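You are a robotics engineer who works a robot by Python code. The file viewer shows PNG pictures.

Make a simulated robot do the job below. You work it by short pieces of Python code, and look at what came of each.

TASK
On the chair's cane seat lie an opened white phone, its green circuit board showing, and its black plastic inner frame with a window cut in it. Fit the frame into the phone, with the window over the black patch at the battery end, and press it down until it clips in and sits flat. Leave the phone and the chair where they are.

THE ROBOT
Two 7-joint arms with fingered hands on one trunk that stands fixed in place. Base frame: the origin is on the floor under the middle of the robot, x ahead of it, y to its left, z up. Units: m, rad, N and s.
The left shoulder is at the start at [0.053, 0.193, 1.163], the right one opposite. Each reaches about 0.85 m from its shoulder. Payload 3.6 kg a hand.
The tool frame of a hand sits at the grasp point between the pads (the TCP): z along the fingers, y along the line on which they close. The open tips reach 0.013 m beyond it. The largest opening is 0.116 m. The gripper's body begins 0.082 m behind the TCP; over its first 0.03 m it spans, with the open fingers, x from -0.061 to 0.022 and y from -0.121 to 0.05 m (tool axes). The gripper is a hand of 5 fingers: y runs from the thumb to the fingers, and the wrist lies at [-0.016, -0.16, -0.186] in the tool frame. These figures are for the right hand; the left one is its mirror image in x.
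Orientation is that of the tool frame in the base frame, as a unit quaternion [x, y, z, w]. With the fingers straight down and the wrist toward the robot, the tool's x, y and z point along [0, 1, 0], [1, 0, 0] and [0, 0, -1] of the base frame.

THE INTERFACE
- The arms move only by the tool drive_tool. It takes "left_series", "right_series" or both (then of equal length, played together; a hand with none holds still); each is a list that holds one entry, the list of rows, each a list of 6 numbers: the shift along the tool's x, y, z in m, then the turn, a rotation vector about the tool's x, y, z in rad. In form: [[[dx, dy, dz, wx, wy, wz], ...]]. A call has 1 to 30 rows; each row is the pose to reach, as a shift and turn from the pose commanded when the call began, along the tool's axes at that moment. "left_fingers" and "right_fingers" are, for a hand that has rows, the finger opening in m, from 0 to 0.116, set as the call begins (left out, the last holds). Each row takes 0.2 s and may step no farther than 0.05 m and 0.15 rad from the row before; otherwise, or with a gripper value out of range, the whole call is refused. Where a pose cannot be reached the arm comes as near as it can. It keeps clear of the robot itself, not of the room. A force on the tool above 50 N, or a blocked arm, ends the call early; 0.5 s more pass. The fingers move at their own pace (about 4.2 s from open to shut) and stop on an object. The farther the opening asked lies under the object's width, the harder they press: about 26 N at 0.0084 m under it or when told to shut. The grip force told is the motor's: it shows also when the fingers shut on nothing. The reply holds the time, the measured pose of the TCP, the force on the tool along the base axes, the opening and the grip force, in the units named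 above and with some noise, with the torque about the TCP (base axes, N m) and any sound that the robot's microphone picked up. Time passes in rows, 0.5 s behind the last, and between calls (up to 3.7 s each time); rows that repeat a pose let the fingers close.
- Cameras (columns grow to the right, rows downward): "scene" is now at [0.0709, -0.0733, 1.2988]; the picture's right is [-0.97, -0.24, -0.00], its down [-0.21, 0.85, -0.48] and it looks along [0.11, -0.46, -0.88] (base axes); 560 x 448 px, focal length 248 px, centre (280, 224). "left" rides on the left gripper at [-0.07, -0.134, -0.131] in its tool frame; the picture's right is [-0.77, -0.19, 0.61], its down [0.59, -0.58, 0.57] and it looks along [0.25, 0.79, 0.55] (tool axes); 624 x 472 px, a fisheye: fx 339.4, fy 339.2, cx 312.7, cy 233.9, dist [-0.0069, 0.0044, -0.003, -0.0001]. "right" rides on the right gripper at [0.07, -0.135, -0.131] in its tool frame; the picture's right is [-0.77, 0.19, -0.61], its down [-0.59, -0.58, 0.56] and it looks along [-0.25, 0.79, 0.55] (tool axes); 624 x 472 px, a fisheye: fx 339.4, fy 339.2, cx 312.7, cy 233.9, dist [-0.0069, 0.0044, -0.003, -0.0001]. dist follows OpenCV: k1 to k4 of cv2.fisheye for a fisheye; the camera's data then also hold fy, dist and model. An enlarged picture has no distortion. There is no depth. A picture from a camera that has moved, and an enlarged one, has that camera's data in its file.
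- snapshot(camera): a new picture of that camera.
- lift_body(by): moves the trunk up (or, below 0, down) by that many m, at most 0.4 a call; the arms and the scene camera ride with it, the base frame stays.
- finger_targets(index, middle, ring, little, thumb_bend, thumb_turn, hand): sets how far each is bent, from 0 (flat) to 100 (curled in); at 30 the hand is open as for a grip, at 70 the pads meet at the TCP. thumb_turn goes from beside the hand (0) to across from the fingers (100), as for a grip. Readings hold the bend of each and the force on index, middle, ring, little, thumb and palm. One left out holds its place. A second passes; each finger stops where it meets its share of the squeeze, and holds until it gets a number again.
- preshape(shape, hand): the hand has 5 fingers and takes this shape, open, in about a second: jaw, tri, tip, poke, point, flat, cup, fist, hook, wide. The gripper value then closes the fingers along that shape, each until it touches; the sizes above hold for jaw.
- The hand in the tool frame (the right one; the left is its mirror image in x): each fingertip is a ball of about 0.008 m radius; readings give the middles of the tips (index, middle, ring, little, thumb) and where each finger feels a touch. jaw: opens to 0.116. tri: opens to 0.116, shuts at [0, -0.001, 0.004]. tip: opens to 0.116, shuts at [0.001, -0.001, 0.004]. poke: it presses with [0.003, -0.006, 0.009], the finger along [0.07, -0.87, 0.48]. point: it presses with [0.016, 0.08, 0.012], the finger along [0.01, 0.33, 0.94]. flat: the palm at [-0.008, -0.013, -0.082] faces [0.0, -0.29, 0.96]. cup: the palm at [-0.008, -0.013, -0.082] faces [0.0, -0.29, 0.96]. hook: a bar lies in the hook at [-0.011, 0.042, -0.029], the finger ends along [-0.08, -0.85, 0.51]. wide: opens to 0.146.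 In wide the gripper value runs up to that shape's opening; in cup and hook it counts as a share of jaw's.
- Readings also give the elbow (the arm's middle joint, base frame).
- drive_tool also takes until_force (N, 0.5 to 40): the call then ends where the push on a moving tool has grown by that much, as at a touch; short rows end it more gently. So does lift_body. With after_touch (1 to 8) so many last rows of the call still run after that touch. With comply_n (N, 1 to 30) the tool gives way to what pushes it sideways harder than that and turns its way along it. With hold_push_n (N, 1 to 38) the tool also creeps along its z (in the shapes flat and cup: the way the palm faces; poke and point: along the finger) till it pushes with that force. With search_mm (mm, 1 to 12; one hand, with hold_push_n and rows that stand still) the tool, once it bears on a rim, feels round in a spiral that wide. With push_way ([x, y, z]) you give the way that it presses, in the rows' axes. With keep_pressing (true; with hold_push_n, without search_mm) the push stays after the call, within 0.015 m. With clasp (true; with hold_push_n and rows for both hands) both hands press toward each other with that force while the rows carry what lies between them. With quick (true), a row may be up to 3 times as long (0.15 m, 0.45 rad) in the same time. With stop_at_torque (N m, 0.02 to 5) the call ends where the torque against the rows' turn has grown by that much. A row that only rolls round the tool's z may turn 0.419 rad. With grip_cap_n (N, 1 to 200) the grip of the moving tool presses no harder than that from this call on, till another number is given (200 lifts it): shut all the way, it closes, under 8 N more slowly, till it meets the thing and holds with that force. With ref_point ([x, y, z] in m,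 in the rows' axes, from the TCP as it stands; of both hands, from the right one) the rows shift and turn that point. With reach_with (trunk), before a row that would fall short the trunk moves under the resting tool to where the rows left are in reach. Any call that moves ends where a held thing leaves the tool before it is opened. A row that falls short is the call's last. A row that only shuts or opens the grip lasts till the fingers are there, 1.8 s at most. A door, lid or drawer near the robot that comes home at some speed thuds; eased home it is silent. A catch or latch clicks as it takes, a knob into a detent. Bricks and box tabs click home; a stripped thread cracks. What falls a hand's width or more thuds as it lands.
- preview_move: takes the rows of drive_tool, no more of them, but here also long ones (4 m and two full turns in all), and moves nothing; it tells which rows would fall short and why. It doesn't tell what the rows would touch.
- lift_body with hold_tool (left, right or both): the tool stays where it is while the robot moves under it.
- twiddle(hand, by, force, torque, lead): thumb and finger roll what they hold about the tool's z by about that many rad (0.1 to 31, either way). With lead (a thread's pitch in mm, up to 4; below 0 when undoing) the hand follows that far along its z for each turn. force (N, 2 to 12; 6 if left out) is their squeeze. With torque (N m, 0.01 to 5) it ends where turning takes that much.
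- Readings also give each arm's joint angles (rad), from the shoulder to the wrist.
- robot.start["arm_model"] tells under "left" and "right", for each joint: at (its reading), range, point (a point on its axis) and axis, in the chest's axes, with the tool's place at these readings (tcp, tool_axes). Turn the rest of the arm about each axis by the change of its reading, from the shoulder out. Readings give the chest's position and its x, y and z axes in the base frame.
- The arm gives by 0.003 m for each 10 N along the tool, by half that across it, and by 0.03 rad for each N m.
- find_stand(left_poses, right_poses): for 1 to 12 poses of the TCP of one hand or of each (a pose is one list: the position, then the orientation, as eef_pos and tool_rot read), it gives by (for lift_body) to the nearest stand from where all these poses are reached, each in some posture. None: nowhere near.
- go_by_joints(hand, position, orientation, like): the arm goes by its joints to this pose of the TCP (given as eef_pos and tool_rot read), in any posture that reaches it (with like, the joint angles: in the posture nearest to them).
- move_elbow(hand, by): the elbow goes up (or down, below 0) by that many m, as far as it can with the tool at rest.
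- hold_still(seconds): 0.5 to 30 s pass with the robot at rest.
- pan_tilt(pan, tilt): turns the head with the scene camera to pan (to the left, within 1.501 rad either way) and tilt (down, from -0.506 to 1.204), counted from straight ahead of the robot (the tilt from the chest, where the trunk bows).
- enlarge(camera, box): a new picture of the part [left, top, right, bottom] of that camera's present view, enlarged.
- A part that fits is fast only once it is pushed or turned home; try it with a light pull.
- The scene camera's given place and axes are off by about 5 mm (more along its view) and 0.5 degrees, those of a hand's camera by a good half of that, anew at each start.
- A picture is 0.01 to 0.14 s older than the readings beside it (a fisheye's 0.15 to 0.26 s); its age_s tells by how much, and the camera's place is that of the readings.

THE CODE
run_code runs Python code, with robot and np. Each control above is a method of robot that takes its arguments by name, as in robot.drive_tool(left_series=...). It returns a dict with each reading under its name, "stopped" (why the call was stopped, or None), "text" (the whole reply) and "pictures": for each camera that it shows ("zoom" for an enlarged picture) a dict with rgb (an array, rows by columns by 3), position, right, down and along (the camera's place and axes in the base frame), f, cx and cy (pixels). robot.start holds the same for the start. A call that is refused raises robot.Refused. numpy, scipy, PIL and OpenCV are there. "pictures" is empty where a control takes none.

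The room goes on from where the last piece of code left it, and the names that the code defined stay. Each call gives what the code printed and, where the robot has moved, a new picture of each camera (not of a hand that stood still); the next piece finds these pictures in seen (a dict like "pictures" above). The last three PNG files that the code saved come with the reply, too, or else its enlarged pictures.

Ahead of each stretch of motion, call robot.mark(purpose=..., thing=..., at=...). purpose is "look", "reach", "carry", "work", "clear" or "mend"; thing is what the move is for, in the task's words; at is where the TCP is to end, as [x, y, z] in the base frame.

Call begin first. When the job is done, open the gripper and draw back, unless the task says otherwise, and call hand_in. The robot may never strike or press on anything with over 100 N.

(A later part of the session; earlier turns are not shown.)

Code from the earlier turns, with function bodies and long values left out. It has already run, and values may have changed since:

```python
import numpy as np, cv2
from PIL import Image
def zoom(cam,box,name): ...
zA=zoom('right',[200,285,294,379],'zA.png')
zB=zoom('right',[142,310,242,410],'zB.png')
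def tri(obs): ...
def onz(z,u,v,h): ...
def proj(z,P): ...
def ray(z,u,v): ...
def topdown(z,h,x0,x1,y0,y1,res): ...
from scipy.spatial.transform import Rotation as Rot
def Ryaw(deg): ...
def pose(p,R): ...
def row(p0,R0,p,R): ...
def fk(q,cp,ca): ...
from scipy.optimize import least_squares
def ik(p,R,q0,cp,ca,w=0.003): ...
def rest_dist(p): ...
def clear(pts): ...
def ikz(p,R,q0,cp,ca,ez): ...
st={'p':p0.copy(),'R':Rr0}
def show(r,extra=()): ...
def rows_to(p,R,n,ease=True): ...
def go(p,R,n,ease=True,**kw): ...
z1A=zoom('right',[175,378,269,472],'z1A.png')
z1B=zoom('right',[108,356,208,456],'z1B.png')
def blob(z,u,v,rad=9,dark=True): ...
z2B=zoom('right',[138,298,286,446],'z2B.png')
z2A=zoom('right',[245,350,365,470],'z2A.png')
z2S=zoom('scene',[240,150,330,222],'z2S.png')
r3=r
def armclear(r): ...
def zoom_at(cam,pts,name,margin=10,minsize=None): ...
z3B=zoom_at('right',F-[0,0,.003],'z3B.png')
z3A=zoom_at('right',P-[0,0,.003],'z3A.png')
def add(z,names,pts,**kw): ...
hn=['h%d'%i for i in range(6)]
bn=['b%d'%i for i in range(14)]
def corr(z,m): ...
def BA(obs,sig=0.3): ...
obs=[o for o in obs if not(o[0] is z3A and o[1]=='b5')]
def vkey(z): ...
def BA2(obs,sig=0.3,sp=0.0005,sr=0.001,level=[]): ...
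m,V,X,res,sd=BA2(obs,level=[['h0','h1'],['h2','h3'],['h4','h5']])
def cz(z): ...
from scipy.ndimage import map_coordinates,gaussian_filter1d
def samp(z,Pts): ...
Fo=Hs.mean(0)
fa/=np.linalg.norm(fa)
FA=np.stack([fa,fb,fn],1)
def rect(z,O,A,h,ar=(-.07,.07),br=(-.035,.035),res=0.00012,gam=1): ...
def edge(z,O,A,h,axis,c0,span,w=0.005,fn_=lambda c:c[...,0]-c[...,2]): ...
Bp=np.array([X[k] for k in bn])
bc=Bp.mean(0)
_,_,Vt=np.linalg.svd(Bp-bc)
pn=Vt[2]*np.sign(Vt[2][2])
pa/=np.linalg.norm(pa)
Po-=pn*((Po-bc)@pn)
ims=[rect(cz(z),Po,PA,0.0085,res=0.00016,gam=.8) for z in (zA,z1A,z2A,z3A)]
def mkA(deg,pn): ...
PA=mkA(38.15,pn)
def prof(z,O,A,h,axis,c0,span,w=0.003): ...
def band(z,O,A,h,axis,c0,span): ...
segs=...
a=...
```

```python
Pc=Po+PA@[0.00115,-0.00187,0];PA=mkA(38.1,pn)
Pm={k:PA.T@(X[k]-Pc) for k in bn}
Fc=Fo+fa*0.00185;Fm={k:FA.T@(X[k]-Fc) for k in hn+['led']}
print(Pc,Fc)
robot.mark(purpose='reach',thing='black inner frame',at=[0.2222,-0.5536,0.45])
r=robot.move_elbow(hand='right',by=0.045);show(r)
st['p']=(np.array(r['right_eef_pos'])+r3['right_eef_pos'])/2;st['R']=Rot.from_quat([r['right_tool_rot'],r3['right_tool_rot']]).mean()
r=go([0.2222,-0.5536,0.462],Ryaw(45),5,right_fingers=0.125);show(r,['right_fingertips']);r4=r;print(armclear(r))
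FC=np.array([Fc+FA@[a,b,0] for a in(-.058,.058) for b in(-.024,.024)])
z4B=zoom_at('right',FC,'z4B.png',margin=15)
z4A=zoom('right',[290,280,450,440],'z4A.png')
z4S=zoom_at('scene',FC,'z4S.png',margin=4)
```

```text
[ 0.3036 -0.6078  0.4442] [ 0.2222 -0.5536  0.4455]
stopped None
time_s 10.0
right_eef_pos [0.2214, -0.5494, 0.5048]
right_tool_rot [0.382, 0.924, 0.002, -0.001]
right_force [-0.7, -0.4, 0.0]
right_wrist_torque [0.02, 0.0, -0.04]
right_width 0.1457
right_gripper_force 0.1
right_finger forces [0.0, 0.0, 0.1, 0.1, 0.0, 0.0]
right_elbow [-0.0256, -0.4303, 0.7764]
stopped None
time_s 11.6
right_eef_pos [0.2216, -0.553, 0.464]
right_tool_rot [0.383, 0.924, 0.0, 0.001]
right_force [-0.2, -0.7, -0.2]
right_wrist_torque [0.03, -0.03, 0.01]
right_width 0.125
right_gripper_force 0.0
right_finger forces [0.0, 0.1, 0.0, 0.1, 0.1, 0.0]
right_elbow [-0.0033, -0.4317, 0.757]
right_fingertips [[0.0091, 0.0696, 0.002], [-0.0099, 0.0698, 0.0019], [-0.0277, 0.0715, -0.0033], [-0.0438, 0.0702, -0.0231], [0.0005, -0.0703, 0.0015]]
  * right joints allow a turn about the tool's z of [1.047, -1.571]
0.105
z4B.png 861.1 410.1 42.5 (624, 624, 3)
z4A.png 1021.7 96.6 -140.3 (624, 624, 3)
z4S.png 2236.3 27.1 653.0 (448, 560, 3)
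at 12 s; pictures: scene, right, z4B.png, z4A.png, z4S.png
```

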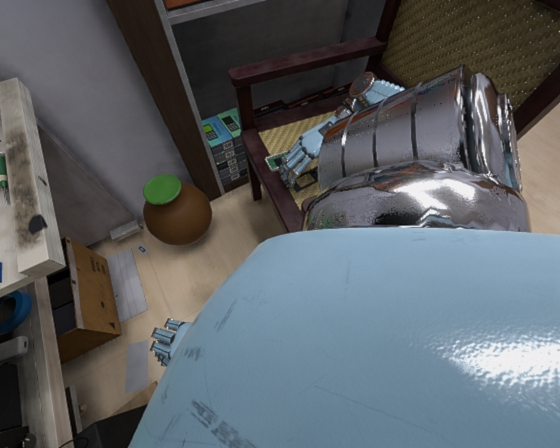

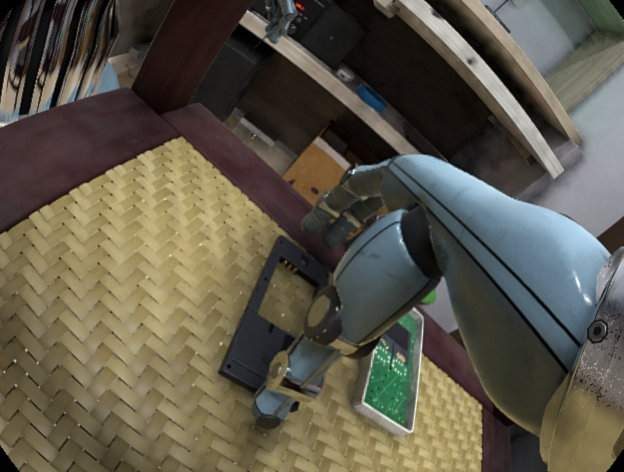

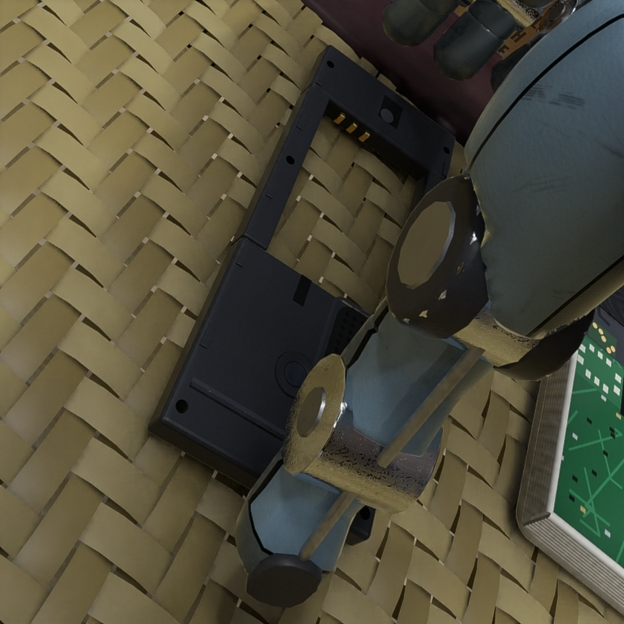

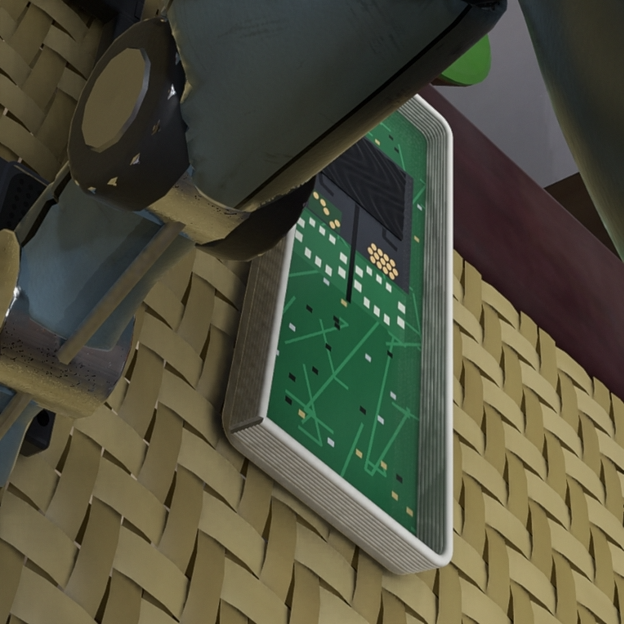

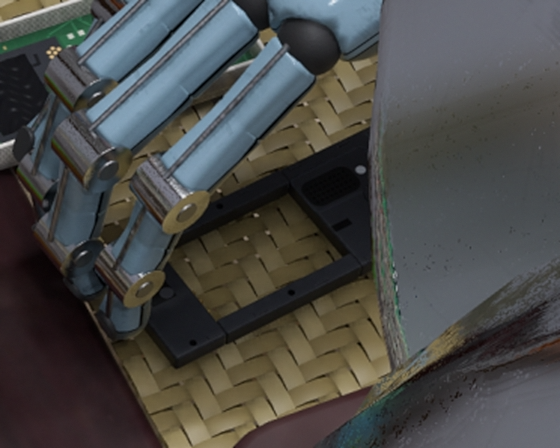

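```python
add(z4B,hn,[(330,64),(446,150),(365,514),(182,406),(290,160),None],rad=9)
add(z4A,bn,[(416,238),None,(344,302),(367,357),(293,327),None,(330,441),(393,396),(378,420),(360,454),(385,466),(395,496),(410,511),(301,413)],rad=6,dark=False)
m,V,X,res,sd=BA2(obs,level=[['h0','h1'],['h2','h3'],['h4','h5']])
print(m,sd[:6],sd[-3:],res.std());print(np.array(list(V.values())))
print(np.mean([X['h%d'%i] for i in range(4)],0),X['h0'],X['h3'])
m_,V_,X_,res,sd=BA2(obs,level=[hn])
print(m_,sd[:6],sd[-3:],res.std());print(np.array(list(V_.values())))
print(np.mean([X_['h%d'%i] for i in range(4)],0),X_['h0'],X_['h3'])
def bright(im,g=.6): return (255*(im/255.)**g).astype(np.uint8)
def draw_tips(z,r,col,im):
    Rq=Rot.from_quat(r['right_tool_rot'])
    for t in r['right_fingertips']:
        p=Rq.apply(t)+r['right_eef_pos'];d=p-z['position'];d/=np.linalg.norm(d);e1=np.cross(d,[0,0,1]);e1/=np.linalg.norm(e1);e2=np.cross(d,e1)
        an=np.linspace(0,6.283,40);c=proj(z,p+0.008*(np.outer(np.cos(an),e1)+np.outer(np.sin(an),e2)))
        cv2.polylines(im,[np.round(c*16).astype(np.int32)],True,col,1,cv2.LINE_AA,4)
ims=[]
for box in ([285,170,385,270],[225,355,325,455]):
    z=zoom('right',box,'t.png');im=bright(z['rgb']).copy();draw_tips(z,r4,(255,0,0),im);draw_tips(corr(z,m),r4,(0,255,0),im);ims.append(im)
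Image.fromarray(np.hstack(ims)).save('t.png')
```

```text
[0.003  0.0013 0.0021 0.0019 0.0022 0.0029] [0.0021 0.0019 0.0019 0.0032 0.003  0.003 ] [0.0011 0.0009 0.0031] 0.10072375143421076
[[ 0.0001  0.0001 -0.0001 -0.0012  0.001   0.0008]
 [ 0.0003 -0.      0.0006 -0.0008 -0.0018 -0.0009]
 [-0.0002 -0.0004  0.0002  0.0002  0.0001  0.0004]
 [-0.0002  0.0006 -0.0004  0.0007  0.0004 -0.0005]
 [-0.     -0.0001 -0.0002  0.0012  0.0005  0.0003]]
[ 0.2209 -0.5551  0.4452] [ 0.2427 -0.5032  0.4455] [ 0.1691 -0.5768  0.445 ]
[0.0029 0.0009 0.0023 0.0005 0.0013 0.0021] [0.0021 0.0019 0.0019 0.0031 0.0029 0.003 ] [0.001  0.0009 0.0031] 0.10605478029117321
[[ 0.0002 -0.     -0.0002 -0.001   0.0011  0.0005]
 [ 0.0003  0.      0.0006 -0.001  -0.0019 -0.0009]
 [-0.0002 -0.0005  0.0003  0.0005  0.0002  0.0007]
 [-0.0002  0.0006 -0.0003  0.0007  0.0004 -0.0005]
 [-0.     -0.0001 -0.0003  0.0008  0.0002  0.0003]]
[ 0.2207 -0.5551  0.4451] [ 0.2425 -0.5032  0.4452] [ 0.1688 -0.5768  0.4451]
t.png 2063.0 171.3 399.8 (624, 624, 3)
t.png 1506.7 515.1 -562.9 (624, 624, 3)
at 12 s; pictures: t.png
```

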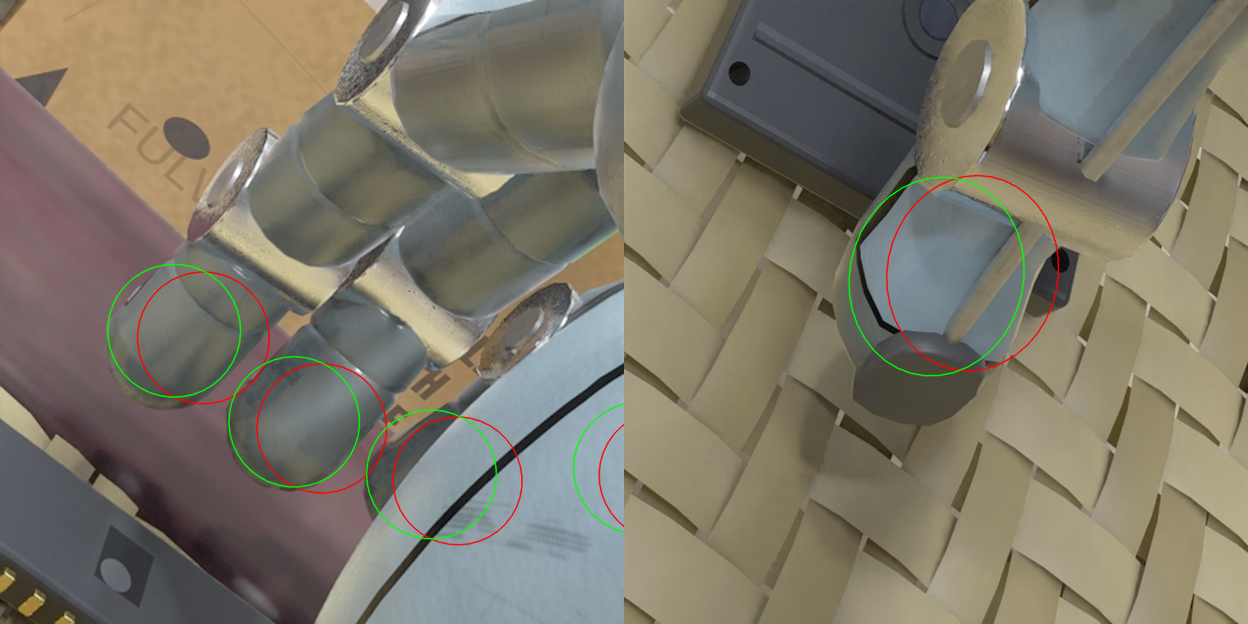

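```python
dz=[0.004,0.008,0.011]+list(np.arange(0.0125,0.0255,0.0012))
r=robot.drive_tool(right_series=[[[0,0,float(d),0,0,0] for d in dz]],until_force=2.5)
show(r,['right_fingertips']);r5=r;print(armclear(r))
z5B=zoom_at('right',FC,'z5B.png',margin=22)
Image.fromarray(bright(z5B['rgb'])).save('z5B.png')
z5S=zoom_at('scene',FC,'z5S.png',margin=4)
print(z5B['position'],z4B['position'])
```

```text
stopped stopped in row 7 (right hand): the force on the tool changed by as much as was asked; the commanded pose now lies on the row's line, as far along as the tool got
time_s 13.4
right_eef_pos [0.221, -0.5533, 0.4506]
right_tool_rot [0.383, 0.924, 0.001, 0.002]
right_force [-0.6, -0.6, 1.1]
right_wrist_torque [0.06, -0.04, -0.05]
right_width 0.1249
right_gripper_force 0.0
right_finger forces [0.0, 1.1, 0.0, 0.1, 0.0, 0.0]
right_elbow [0.0027, -0.4284, 0.7482]
right_fingertips [[0.0091, 0.0696, 0.002], [-0.0099, 0.0698, 0.0019], [-0.0277, 0.0715, -0.0033], [-0.0438, 0.0702, -0.0231], [0.0005, -0.0703, 0.0015]]
  * right_touch [None, [-0.0102, 0.0727, 0.0112], None, None, None]
  * right joints allow a turn about the tool's z of [1.047, -1.571]
  * stopped in row 7 (right hand) the force on the tool changed by as much as was asked; the commanded pose now lies on the row's line, as far along as the tool got
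0.097
z5B.png 794.5 372.9 79.8 (624, 624, 3)
z5S.png 2236.3 27.1 653.0 (448, 560, 3)
[ 0.0764 -0.5991  0.5823] [ 0.0772 -0.5988  0.5941]
at 13 s; pictures: scene, right, z5B.png, z5S.png
```

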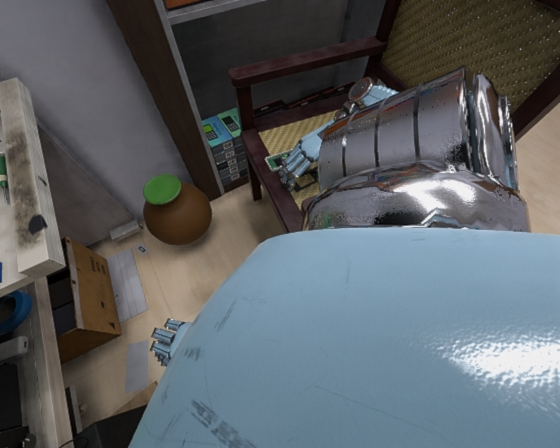

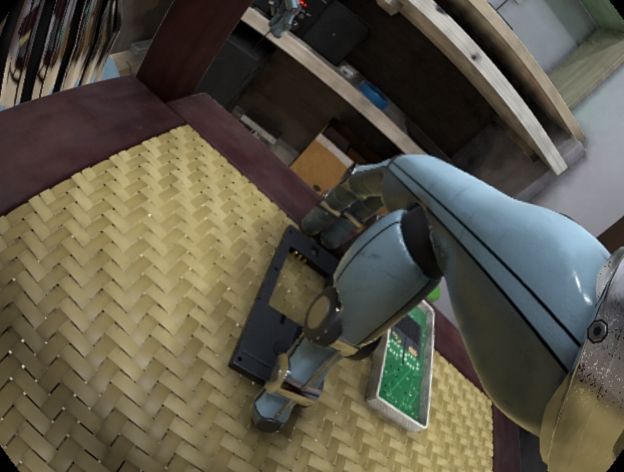

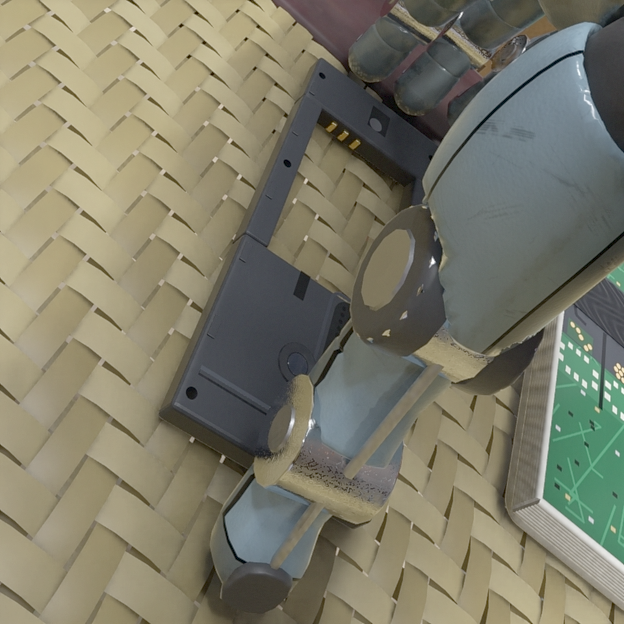

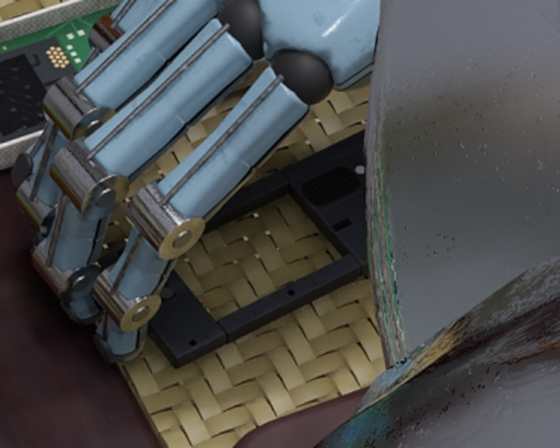

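```python
r=robot.drive_tool(right_series=[[[0,0,-d,0,0,0] for d in (0.0015,0.002,0.002,0.002)]],right_fingers=0.108,grip_cap_n=8)
show(r,['right_fingertips','right_bend']);r6=r
z6B=zoom_at('right',FC,'z6B.png',margin=22)
Image.fromarray(bright(z6B['rgb'])).save('z6B.png')
z6S=zoom_at('scene',FC,'z6S.png',margin=4)
z=zoom('right',[270,190,370,290],'t.png');Image.fromarray(bright(z['rgb'])).save('t.png')
```

```text
stopped None
time_s 14.7
right_eef_pos [0.2216, -0.5541, 0.4526]
right_tool_rot [0.383, 0.924, 0.001, 0.002]
right_force [-0.1, 0.1, 1.6]
right_wrist_torque [-0.01, -0.02, -0.04]
right_width 0.1168
right_gripper_force 8.3
right_finger forces [4.2, 1.9, 0.0, 0.1, 6.8, 0.0]
right_elbow [0.0004, -0.4316, 0.7501]
right_fingertips [[0.0093, 0.0614, 0.0057], [-0.01, 0.0633, 0.0055], [-0.0269, 0.0574, -0.001], [-0.0438, 0.0634, -0.0175], [-0.0005, -0.0647, 0.0044]]
right_bend [32.0, 32.0, 36.0, 34.0, 36.0, 98.0]
  * left_mean force [-0.16, 0.04, 0.0]
  * right_mean force [0.14, -0.18, 0.54]
  * right_touch [[0.0087, 0.0567, 0.0068], [-0.01, 0.0573, 0.0066], None, None, [0.0004, -0.0588, 0.0073]]
  * right joints allow a turn about the tool's z of [1.047, -1.571]
z6B.png 800.0 371.5 79.0 (624, 624, 3)
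z6S.png 2236.3 27.1 653.0 (448, 560, 3)
t.png 2081.5 265.8 273.2 (624, 624, 3)
at 15 s; pictures: scene, right, z6B.png, z6S.png, t.png
```

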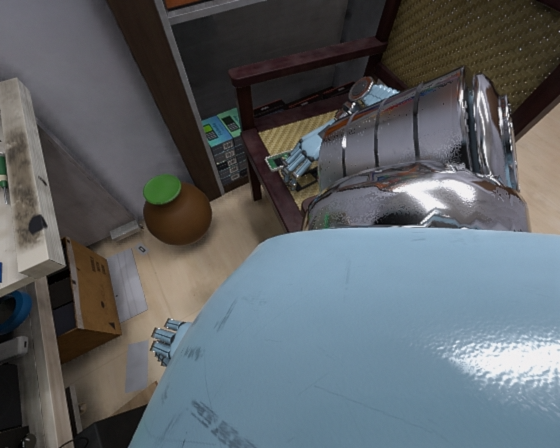

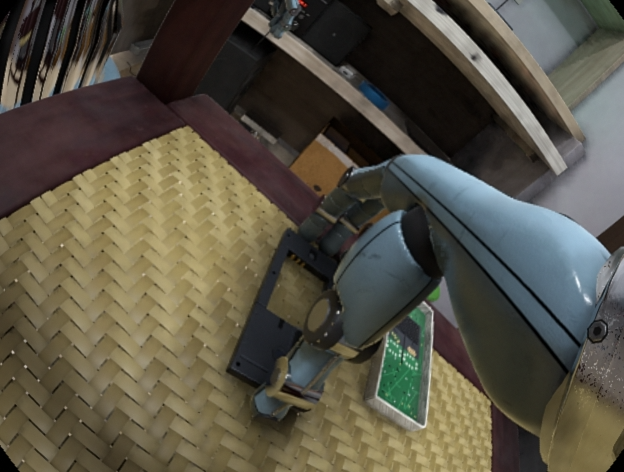

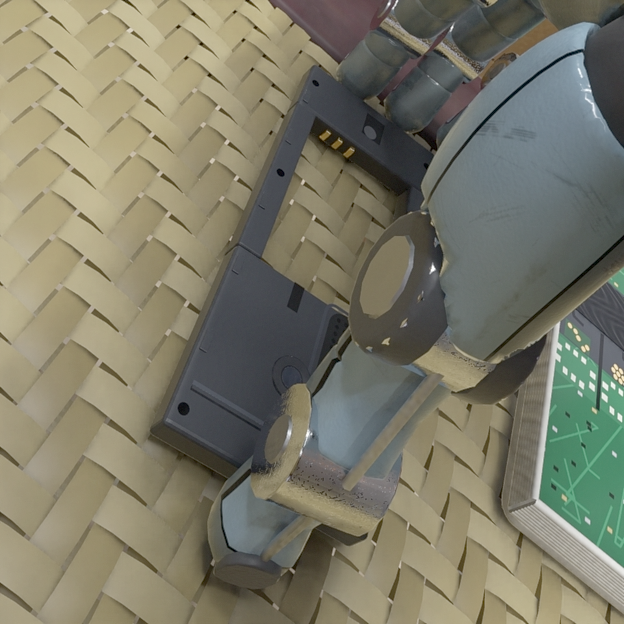

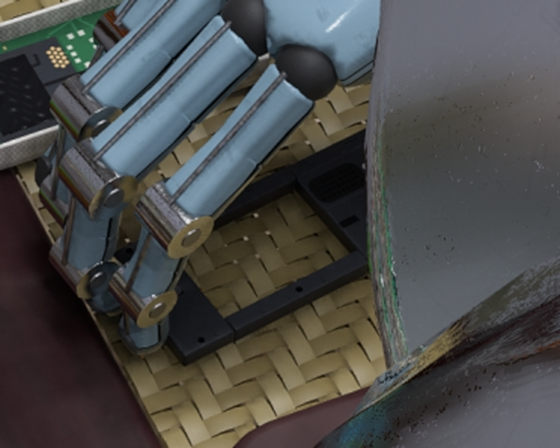

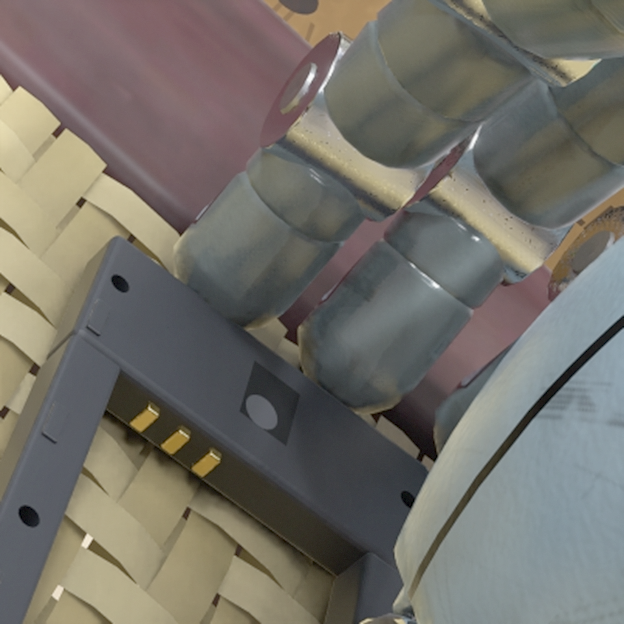

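```python
st['p']=np.array([0.2215,-0.5537,0.4526]);st['R']=Rot.from_quat([r5['right_tool_rot'],r6['right_tool_rot'],r4['right_tool_rot']]).mean()
tgt=np.array([0.3036+0.0008,-0.6078+0.0006,0.477])
robot.mark(purpose='carry',thing='black inner frame',at=[float(tgt[0]),float(tgt[1]),0.465])
rows=[];n=10
Rt=Ryaw(38.1);rv=(st['R'].inv()*Rt).as_rotvec()
hz=[0.004,0.012,0.020,0.026,0.030,0.031,0.030,0.028,0.026,0.0244]
fr=[0,0.01,0.07,0.2,0.37,0.56,0.74,0.88,0.97,1]
for h,f in zip(hz,fr):
    d=(tgt-st['p'])*f;d[2]=h
    rows.append([float(v) for v in list(st['R'].inv().apply(d))+list(rv*f)])
r=robot.drive_tool(right_series=[rows]);st['p']=tgt.copy();st['R']=Rt
show(r,['right_fingertips']);r7=r
z7B=zoom('right',[205,215,405,415],'z7B.png');Image.fromarray(bright(z7B['rgb'])).save('z7B.png')
PC=np.array([Pc+PA@[a,b,0.008] for a in(-.06,.06) for b in(-.026,.026)])
z7S=zoom_at('scene',PC,'z7S.png',margin=4)
```

```text
stopped None
time_s 17.3
right_eef_pos [0.3045, -0.6067, 0.4747]
right_tool_rot [0.437, 0.9, -0.003, 0.001]
right_force [0.3, -0.1, 0.2]
right_wrist_torque [0.03, 0.02, -0.02]
right_width 0.1147
right_gripper_force 8.3
right_finger forces [3.3, 1.7, 0.0, 0.0, 5.1, 0.1]
right_elbow [0.0742, -0.4619, 0.7532]
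right_fingertips [[0.0093, 0.0607, 0.0058], [-0.0101, 0.0619, 0.0043], [-0.0269, 0.0574, -0.001], [-0.0434, 0.0599, -0.0171], [-0.0001, -0.0668, 0.0035]]
  * right_touch [[0.0092, 0.0554, 0.0068], [-0.0104, 0.0558, 0.0067], None, None, [-0.0002, -0.0604, 0.0057]]
  * right joints allow a turn about the tool's z of [0.873, -0.175]
z7B.png 920.7 337.6 54.3 (624, 624, 3)
z7S.png 2218.4 226.2 824.3 (448, 560, 3)
at 17 s; pictures: scene, right, z7B.png, z7S.png
```

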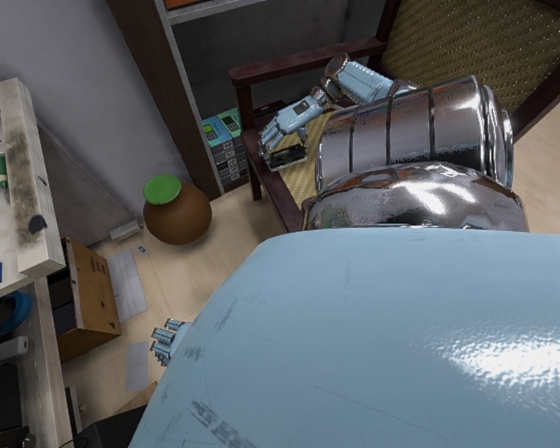

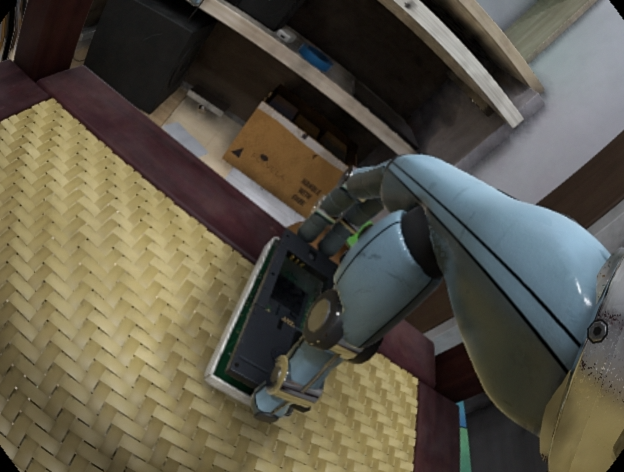

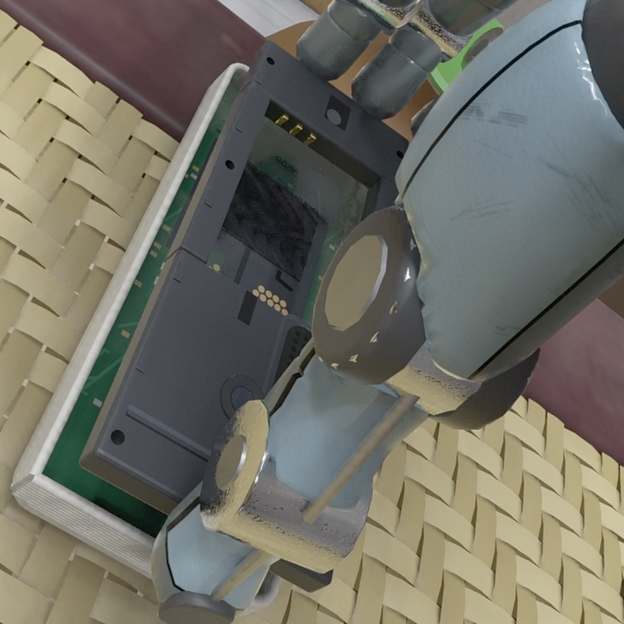

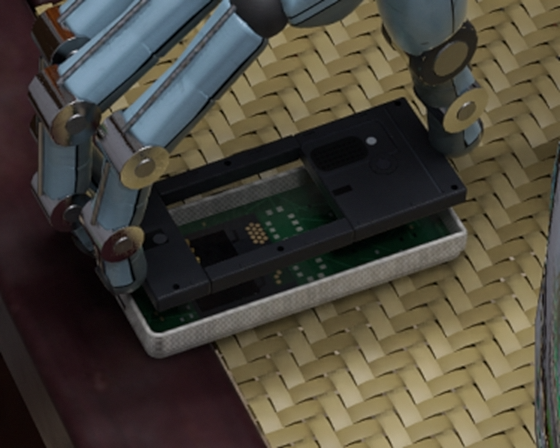

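```python
def grab(tag):
    o={}
    for k,b in [('far',[245,222,349,326]),('mid',[212,275,316,379]),('near',[198,326,318,446])]:
        o[k]=robot.enlarge(camera='right',box=b)['pictures']['zoom']
    o['S']=robot.enlarge(camera='scene',box=[256,133,316,181])['pictures']['zoom']
    Image.fromarray(np.hstack([bright(o[k]['rgb']) for k in('far','mid','near')])).save(tag+'h.png')
    Image.fromarray(cv2.resize(bright(o['S']['rgb']),None,fx=2,fy=2,interpolation=cv2.INTER_CUBIC)).save(tag+'s.png')
    return o
g7=grab('g7')
```

```text
at 17 s; pictures: g7h.png, g7s.png
```

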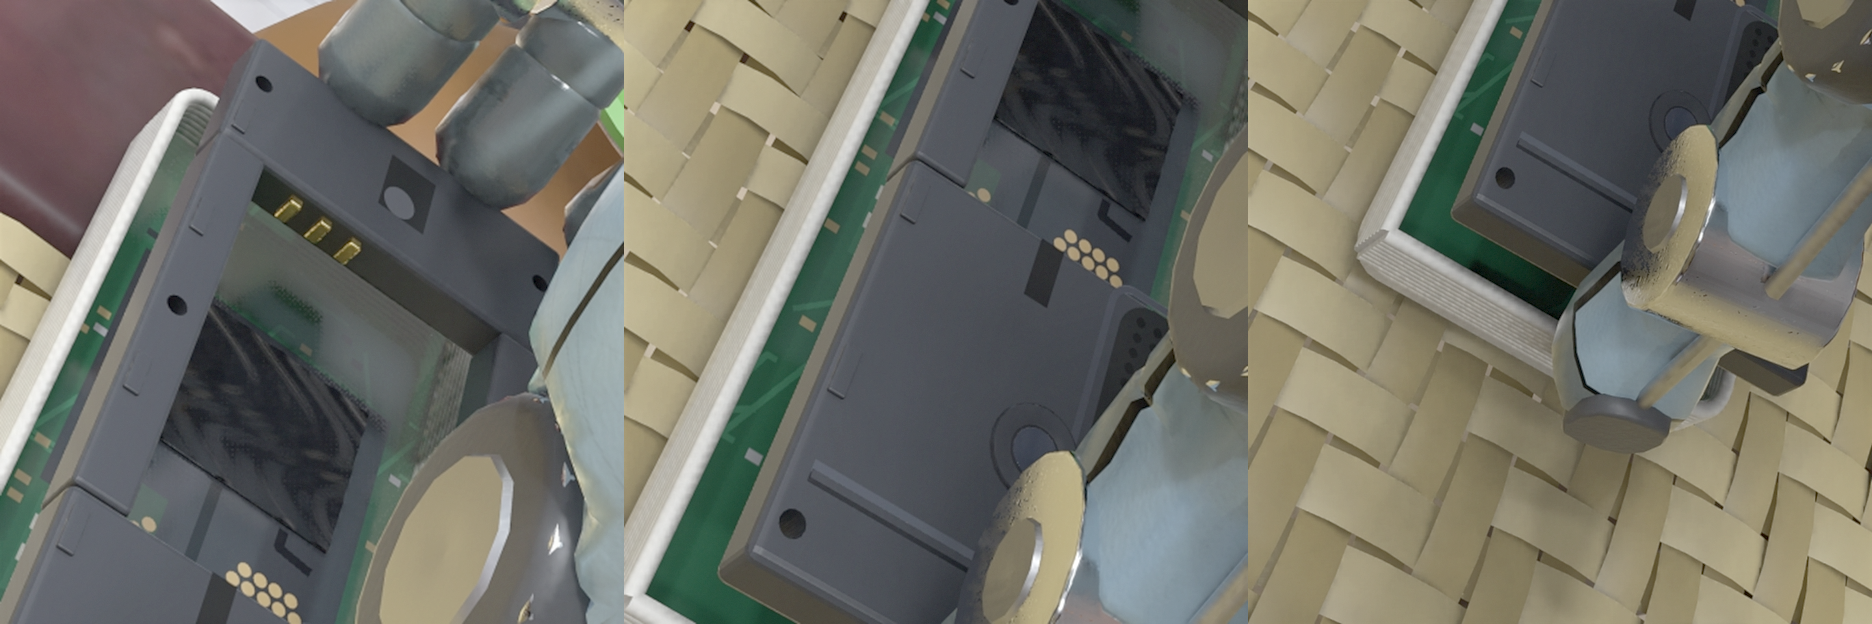

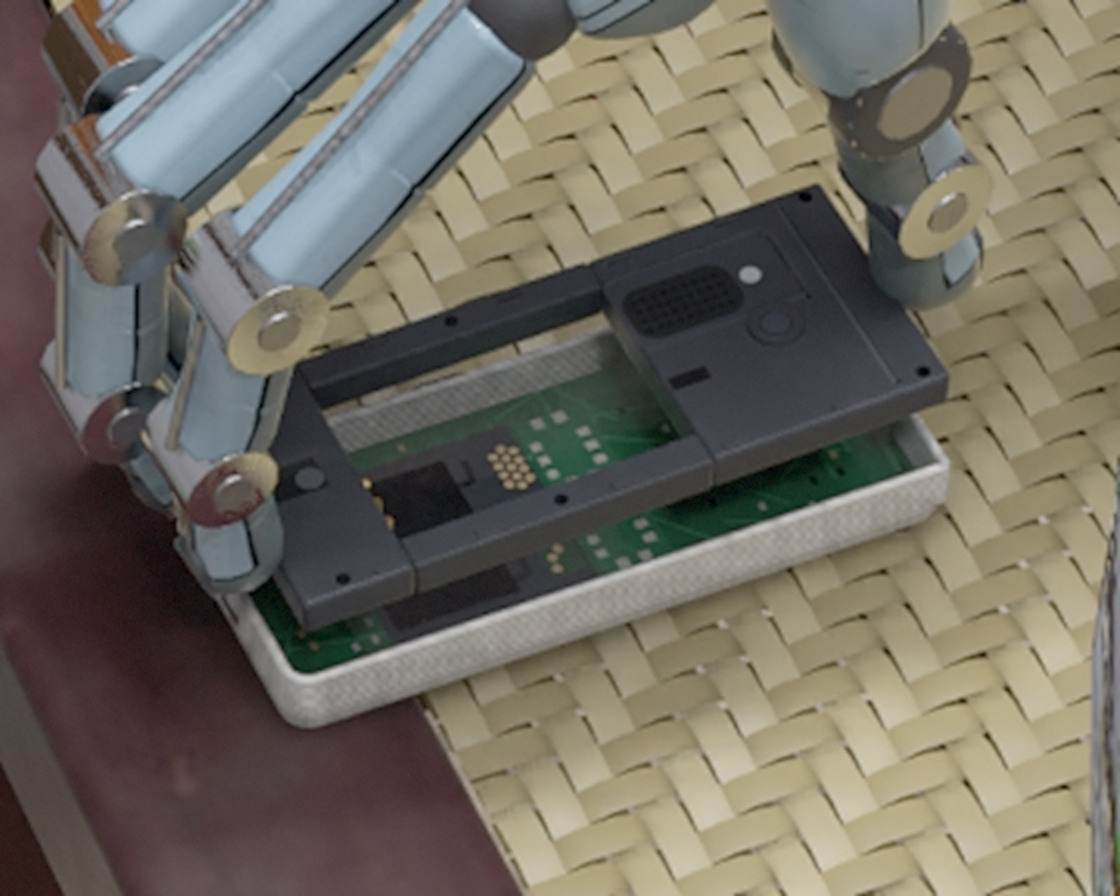

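```python
import time
m,V,X,res,sd=BA2(obs,level=[hn])
# object frames in this fit
def kabsch(A,B):
    a,b=A.mean(0),B.mean(0);Rk,_=Rot.align_vectors(B-b,A-a);return b-Rk.apply(a),Rk.as_matrix()
Pc,PA=kabsch(np.array([Pm[k] for k in bn]),np.array([X[k] for k in bn]))
Fc,FA=kabsch(np.array([Fm[k] for k in hn]),np.array([X[k] for k in hn]))
print(Pc,PA,Fc)
zc=Fc[2]-0.0071
CM={k:m+v for k,v in V.items()}   # camera corrections by view
CM[vkey(z7B)]=m.copy()
def cz(z): return corr(z,CM[vkey(z)])
def pnp(items,x0,sp=0.005,sr=0.01,prior=None):
    prior=np.zeros(6) if prior is None else prior
    def f(x): return np.r_[np.concatenate([(proj(corr(z,x),np.array(Pw))-np.array(uv)).ravel()/0.5 for z,Pw,uv in items if len(uv)]),(x-prior)/([sp]*3+[sr]*3)]
    so=least_squares(f,x0,x_scale=0.001,loss='soft_l1');return so.x,so.fun[:-6]*.5
def PW(a,b,h): return Pc+PA@np.array([a,b,h])/1000
hexc=tri([(cz(zA),355.5,269.5),(cz(z1A),393.5,273.5),(cz(z3A),337,263.5)])[0]
CM[vkey(g7['S'])],e=pnp([(g7['S'],[hexc,X['b0'],PW(58.2,24.3,8),PW(-59,25.1,8)],[(255.5,233.5),(201,224),(151,339),(473,232)])],np.zeros(6));print(CM[vkey(g7['S'])],e)
CM[vkey(z2S)],e=pnp([(z2S,[PW(58.2,24.3,8),PW(-59,25.1,8),PW(58.2,-24.3,8),PW(-58.2,-24.3,8)],[(130,204),(329,135),(96,138),(288,75)])],CM[vkey(g7['S'])],sp=.001,sr=.002,prior=CM[vkey(g7['S'])]);print(CM[vkey(z2S)],e)
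Cz=np.array([Pc[0],Pc[1],zc]);CA=mkA(38.1,np.array([0,0,1.]))
ims=[rect(cz(z),Cz,CA,0,(-.11,.07),(-.07,.09),0.0004) for z in (zA,z1A,z2S,z7B,g7['S'],g7['near'])]
Image.fromarray(np.vstack([np.hstack(ims[:3]),np.hstack(ims[3:])])).save('rc.png')
```

```text
[ 0.3033 -0.608   0.4437] [[ 0.7877 -0.616  -0.0108]
 [ 0.616   0.7877 -0.006 ]
 [ 0.0122 -0.0019  0.9999]] [ 0.222  -0.5538  0.4451]
[-0.0038 -0.0008 -0.0035  0.002   0.0062  0.0007] [ 0.5429 -0.3937 -0.0368  0.5474 -0.3552 -0.0098 -0.0388 -0.0509]
[-0.0038 -0.0008 -0.0037  0.0023  0.0067  0.0012] [-0.0457 -0.4166 -0.2245  0.7137 -0.1773  0.5657  0.8981 -1.357 ]
at 17 s; pictures: rc.png
```

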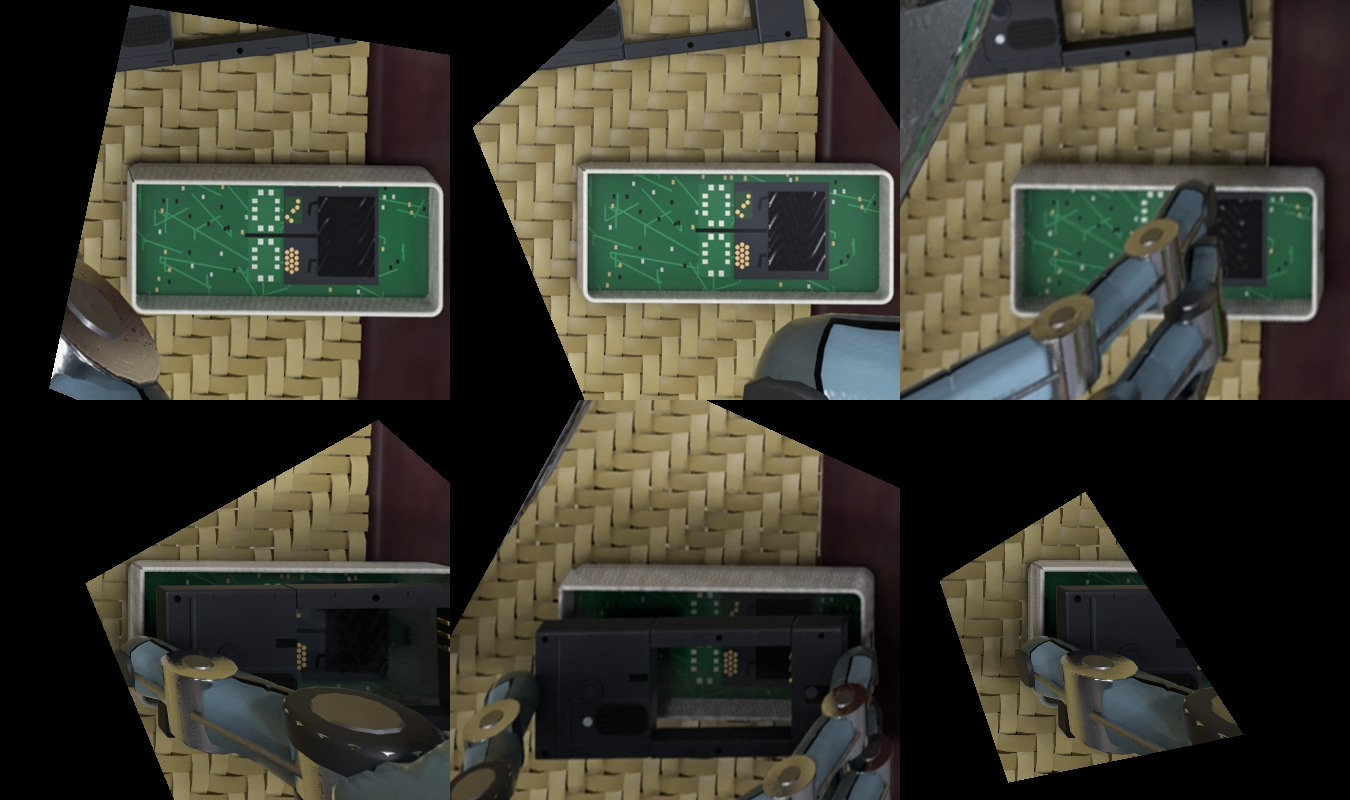

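```python
from scipy.sparse import lil_matrix
from scipy.ndimage import gaussian_filter
g7['Sw']=robot.enlarge(camera='scene',box=[245,120,335,192])['pictures']['zoom']
g7['wide']=robot.enlarge(camera='right',box=[160,210,420,470])['pictures']['zoom']
RES=0.0002
def ortho(z,O,A,ar,br):
    aa=np.arange(ar[0],ar[1],RES);bb=np.arange(br[0],br[1],RES);Aa,Bb=np.meshgrid(aa,bb)
    Pts=O+np.stack([Aa,Bb,0*Aa],-1)@A.T;uv=(proj(z,Pts)-.5).astype(np.float32)
    g=np.log(z['rgb'].astype(np.float32).mean(2)+8)
    I=cv2.remap(g,uv[...,0],uv[...,1],cv2.INTER_LINEAR,borderValue=0)
    ok=(uv[...,0]>1)&(uv[...,1]>1)&(uv[...,0]<g.shape[1]-2)&(uv[...,1]<g.shape[0]-2)
    I=gaussian_filter(I,1.3)
    return I.astype(np.float32),ok,Pts
planes={'c':(Cz,CA,(-.13,.04),(-.09,.14),22),'p':(Pc.copy(),PA.copy(),(-.062,.062),(-.03,.03),9)}
def match(T,I,ok,i,j,h,sr):
    if i-h-sr<0 or j-h-sr<0 or i+h+sr>=I.shape[0] or j+h+sr>=I.shape[1] or not ok[i-h-3:i+h+4,j-h-3:j+h+4].all(): return None
    c=cv2.matchTemplate(I[i-h-sr:i+h+sr+1,j-h-sr:j+h+sr+1],T,cv2.TM_CCOEFF_NORMED)
    y,x=np.unravel_index(c.argmax(),c.shape)
    if y in(0,2*sr) or x in(0,2*sr): return None
    dx=0.5*(c[y,x-1]-c[y,x+1])/(c[y,x-1]-2*c[y,x]+c[y,x+1]);dy=0.5*(c[y-1,x]-c[y+1,x])/(c[y-1,x]-2*c[y,x]+c[y+1,x])
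    return c[y,x],(x+dx-sr)*RES,(y+dy-sr)*RES
# templates
TP={}
O,A,ar,br,h=planes['c']
for z in (z1A,z1B,zA,zB):
    I,ok,Pts=ortho(cz(z),O,A,ar,br);col=samp(cz(z),Pts);cane=(col[...,0]-col[...,2]>12)&(col[...,1]-col[...,2]>10)&(col[...,0]>col[...,1])&(col[...,2]<0.75*col[...,0])
    for i in range(40,I.shape[0]-40,45):
        for j in range(40,I.shape[1]-40,45):
            n='c%d_%d'%(i,j);sl=np.s_[i-h:i+h+1,j-h:j+h+1]
            if n not in TP and ok[i-h-4:i+h+5,j-h-4:j+h+5].all() and cane[i-h-8:i+h+9,j-h-8:j+h+9].mean()>0.985: TP[n]=('c',i,j,I[sl].copy(),Pts[i,j])
O,A,ar,br,h=planes['p'];I,ok,Pts=ortho(cz(z1A),O,A,ar,br);col=samp(cz(z1A),Pts)
red=gaussian_filter(np.nan_to_num(col[...,0]),2.0);L=(Pts-O)@A
pk=(red==cv2.dilate(red,np.ones((9,9))))&(red>110)&(abs(L[...,0])<.054)&(L[...,1]<.0205)&(L[...,1]>-.022)
for i,j in zip(*np.nonzero(pk)): TP['p%d_%d'%(i,j)]=('p',i,j,I[i-h:i+h+1,j-h:j+h+1].copy(),Pts[i,j])
print(sum(k[0]=='c' for k in TP),sum(k[0]=='p' for k in TP))
def find(z,sr=9,thr=.8):
    out=[];c=cz(z)
    for pl,(O,A,ar,br,h) in planes.items():
        I,ok,Pts=ortho(c,O,A,ar,br)
        for n,(p_,i,j,T,Pw) in TP.items():
            if p_!=pl: continue
            mm=match(T,I,ok,i,j,h,sr if pl=='c' else min(sr,5))
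            if mm and mm[0]>(thr if pl=='c' else .88): out.append((z,n,*proj(c,Pw+A@[mm[1],mm[2],0])))
    return out
t=time.time();obs2=[]
for nm,z in [('A',zA),('B',zB),('1A',z1A),('1B',z1B),('2A',z2A),('2B',z2B),('3A',z3A),('3B',z3B),('4A',z4A),('4B',z4B),('2S',z2S)]+list(g7.items()):
    o=find(z);obs2+=o;print(nm,sum(k[1][0]=='c' for k in o),sum(k[1][0]=='p' for k in o))
print(time.time()-t)
```

```text
96 64
A 72 56
B 47 9
1A 76 64
1B 50 9
2A 59 12
2B 31 1
3A 41 50
3B 5 0
4A 35 48
4B 8 14
2S 9 18
far 0 4
mid 1 4
near 4 0
S 25 32
Sw 12 27
wide 46 6
1.5029428005218506
at 17 s; pictures: 076_zoom.png, 077_zoom.png
```

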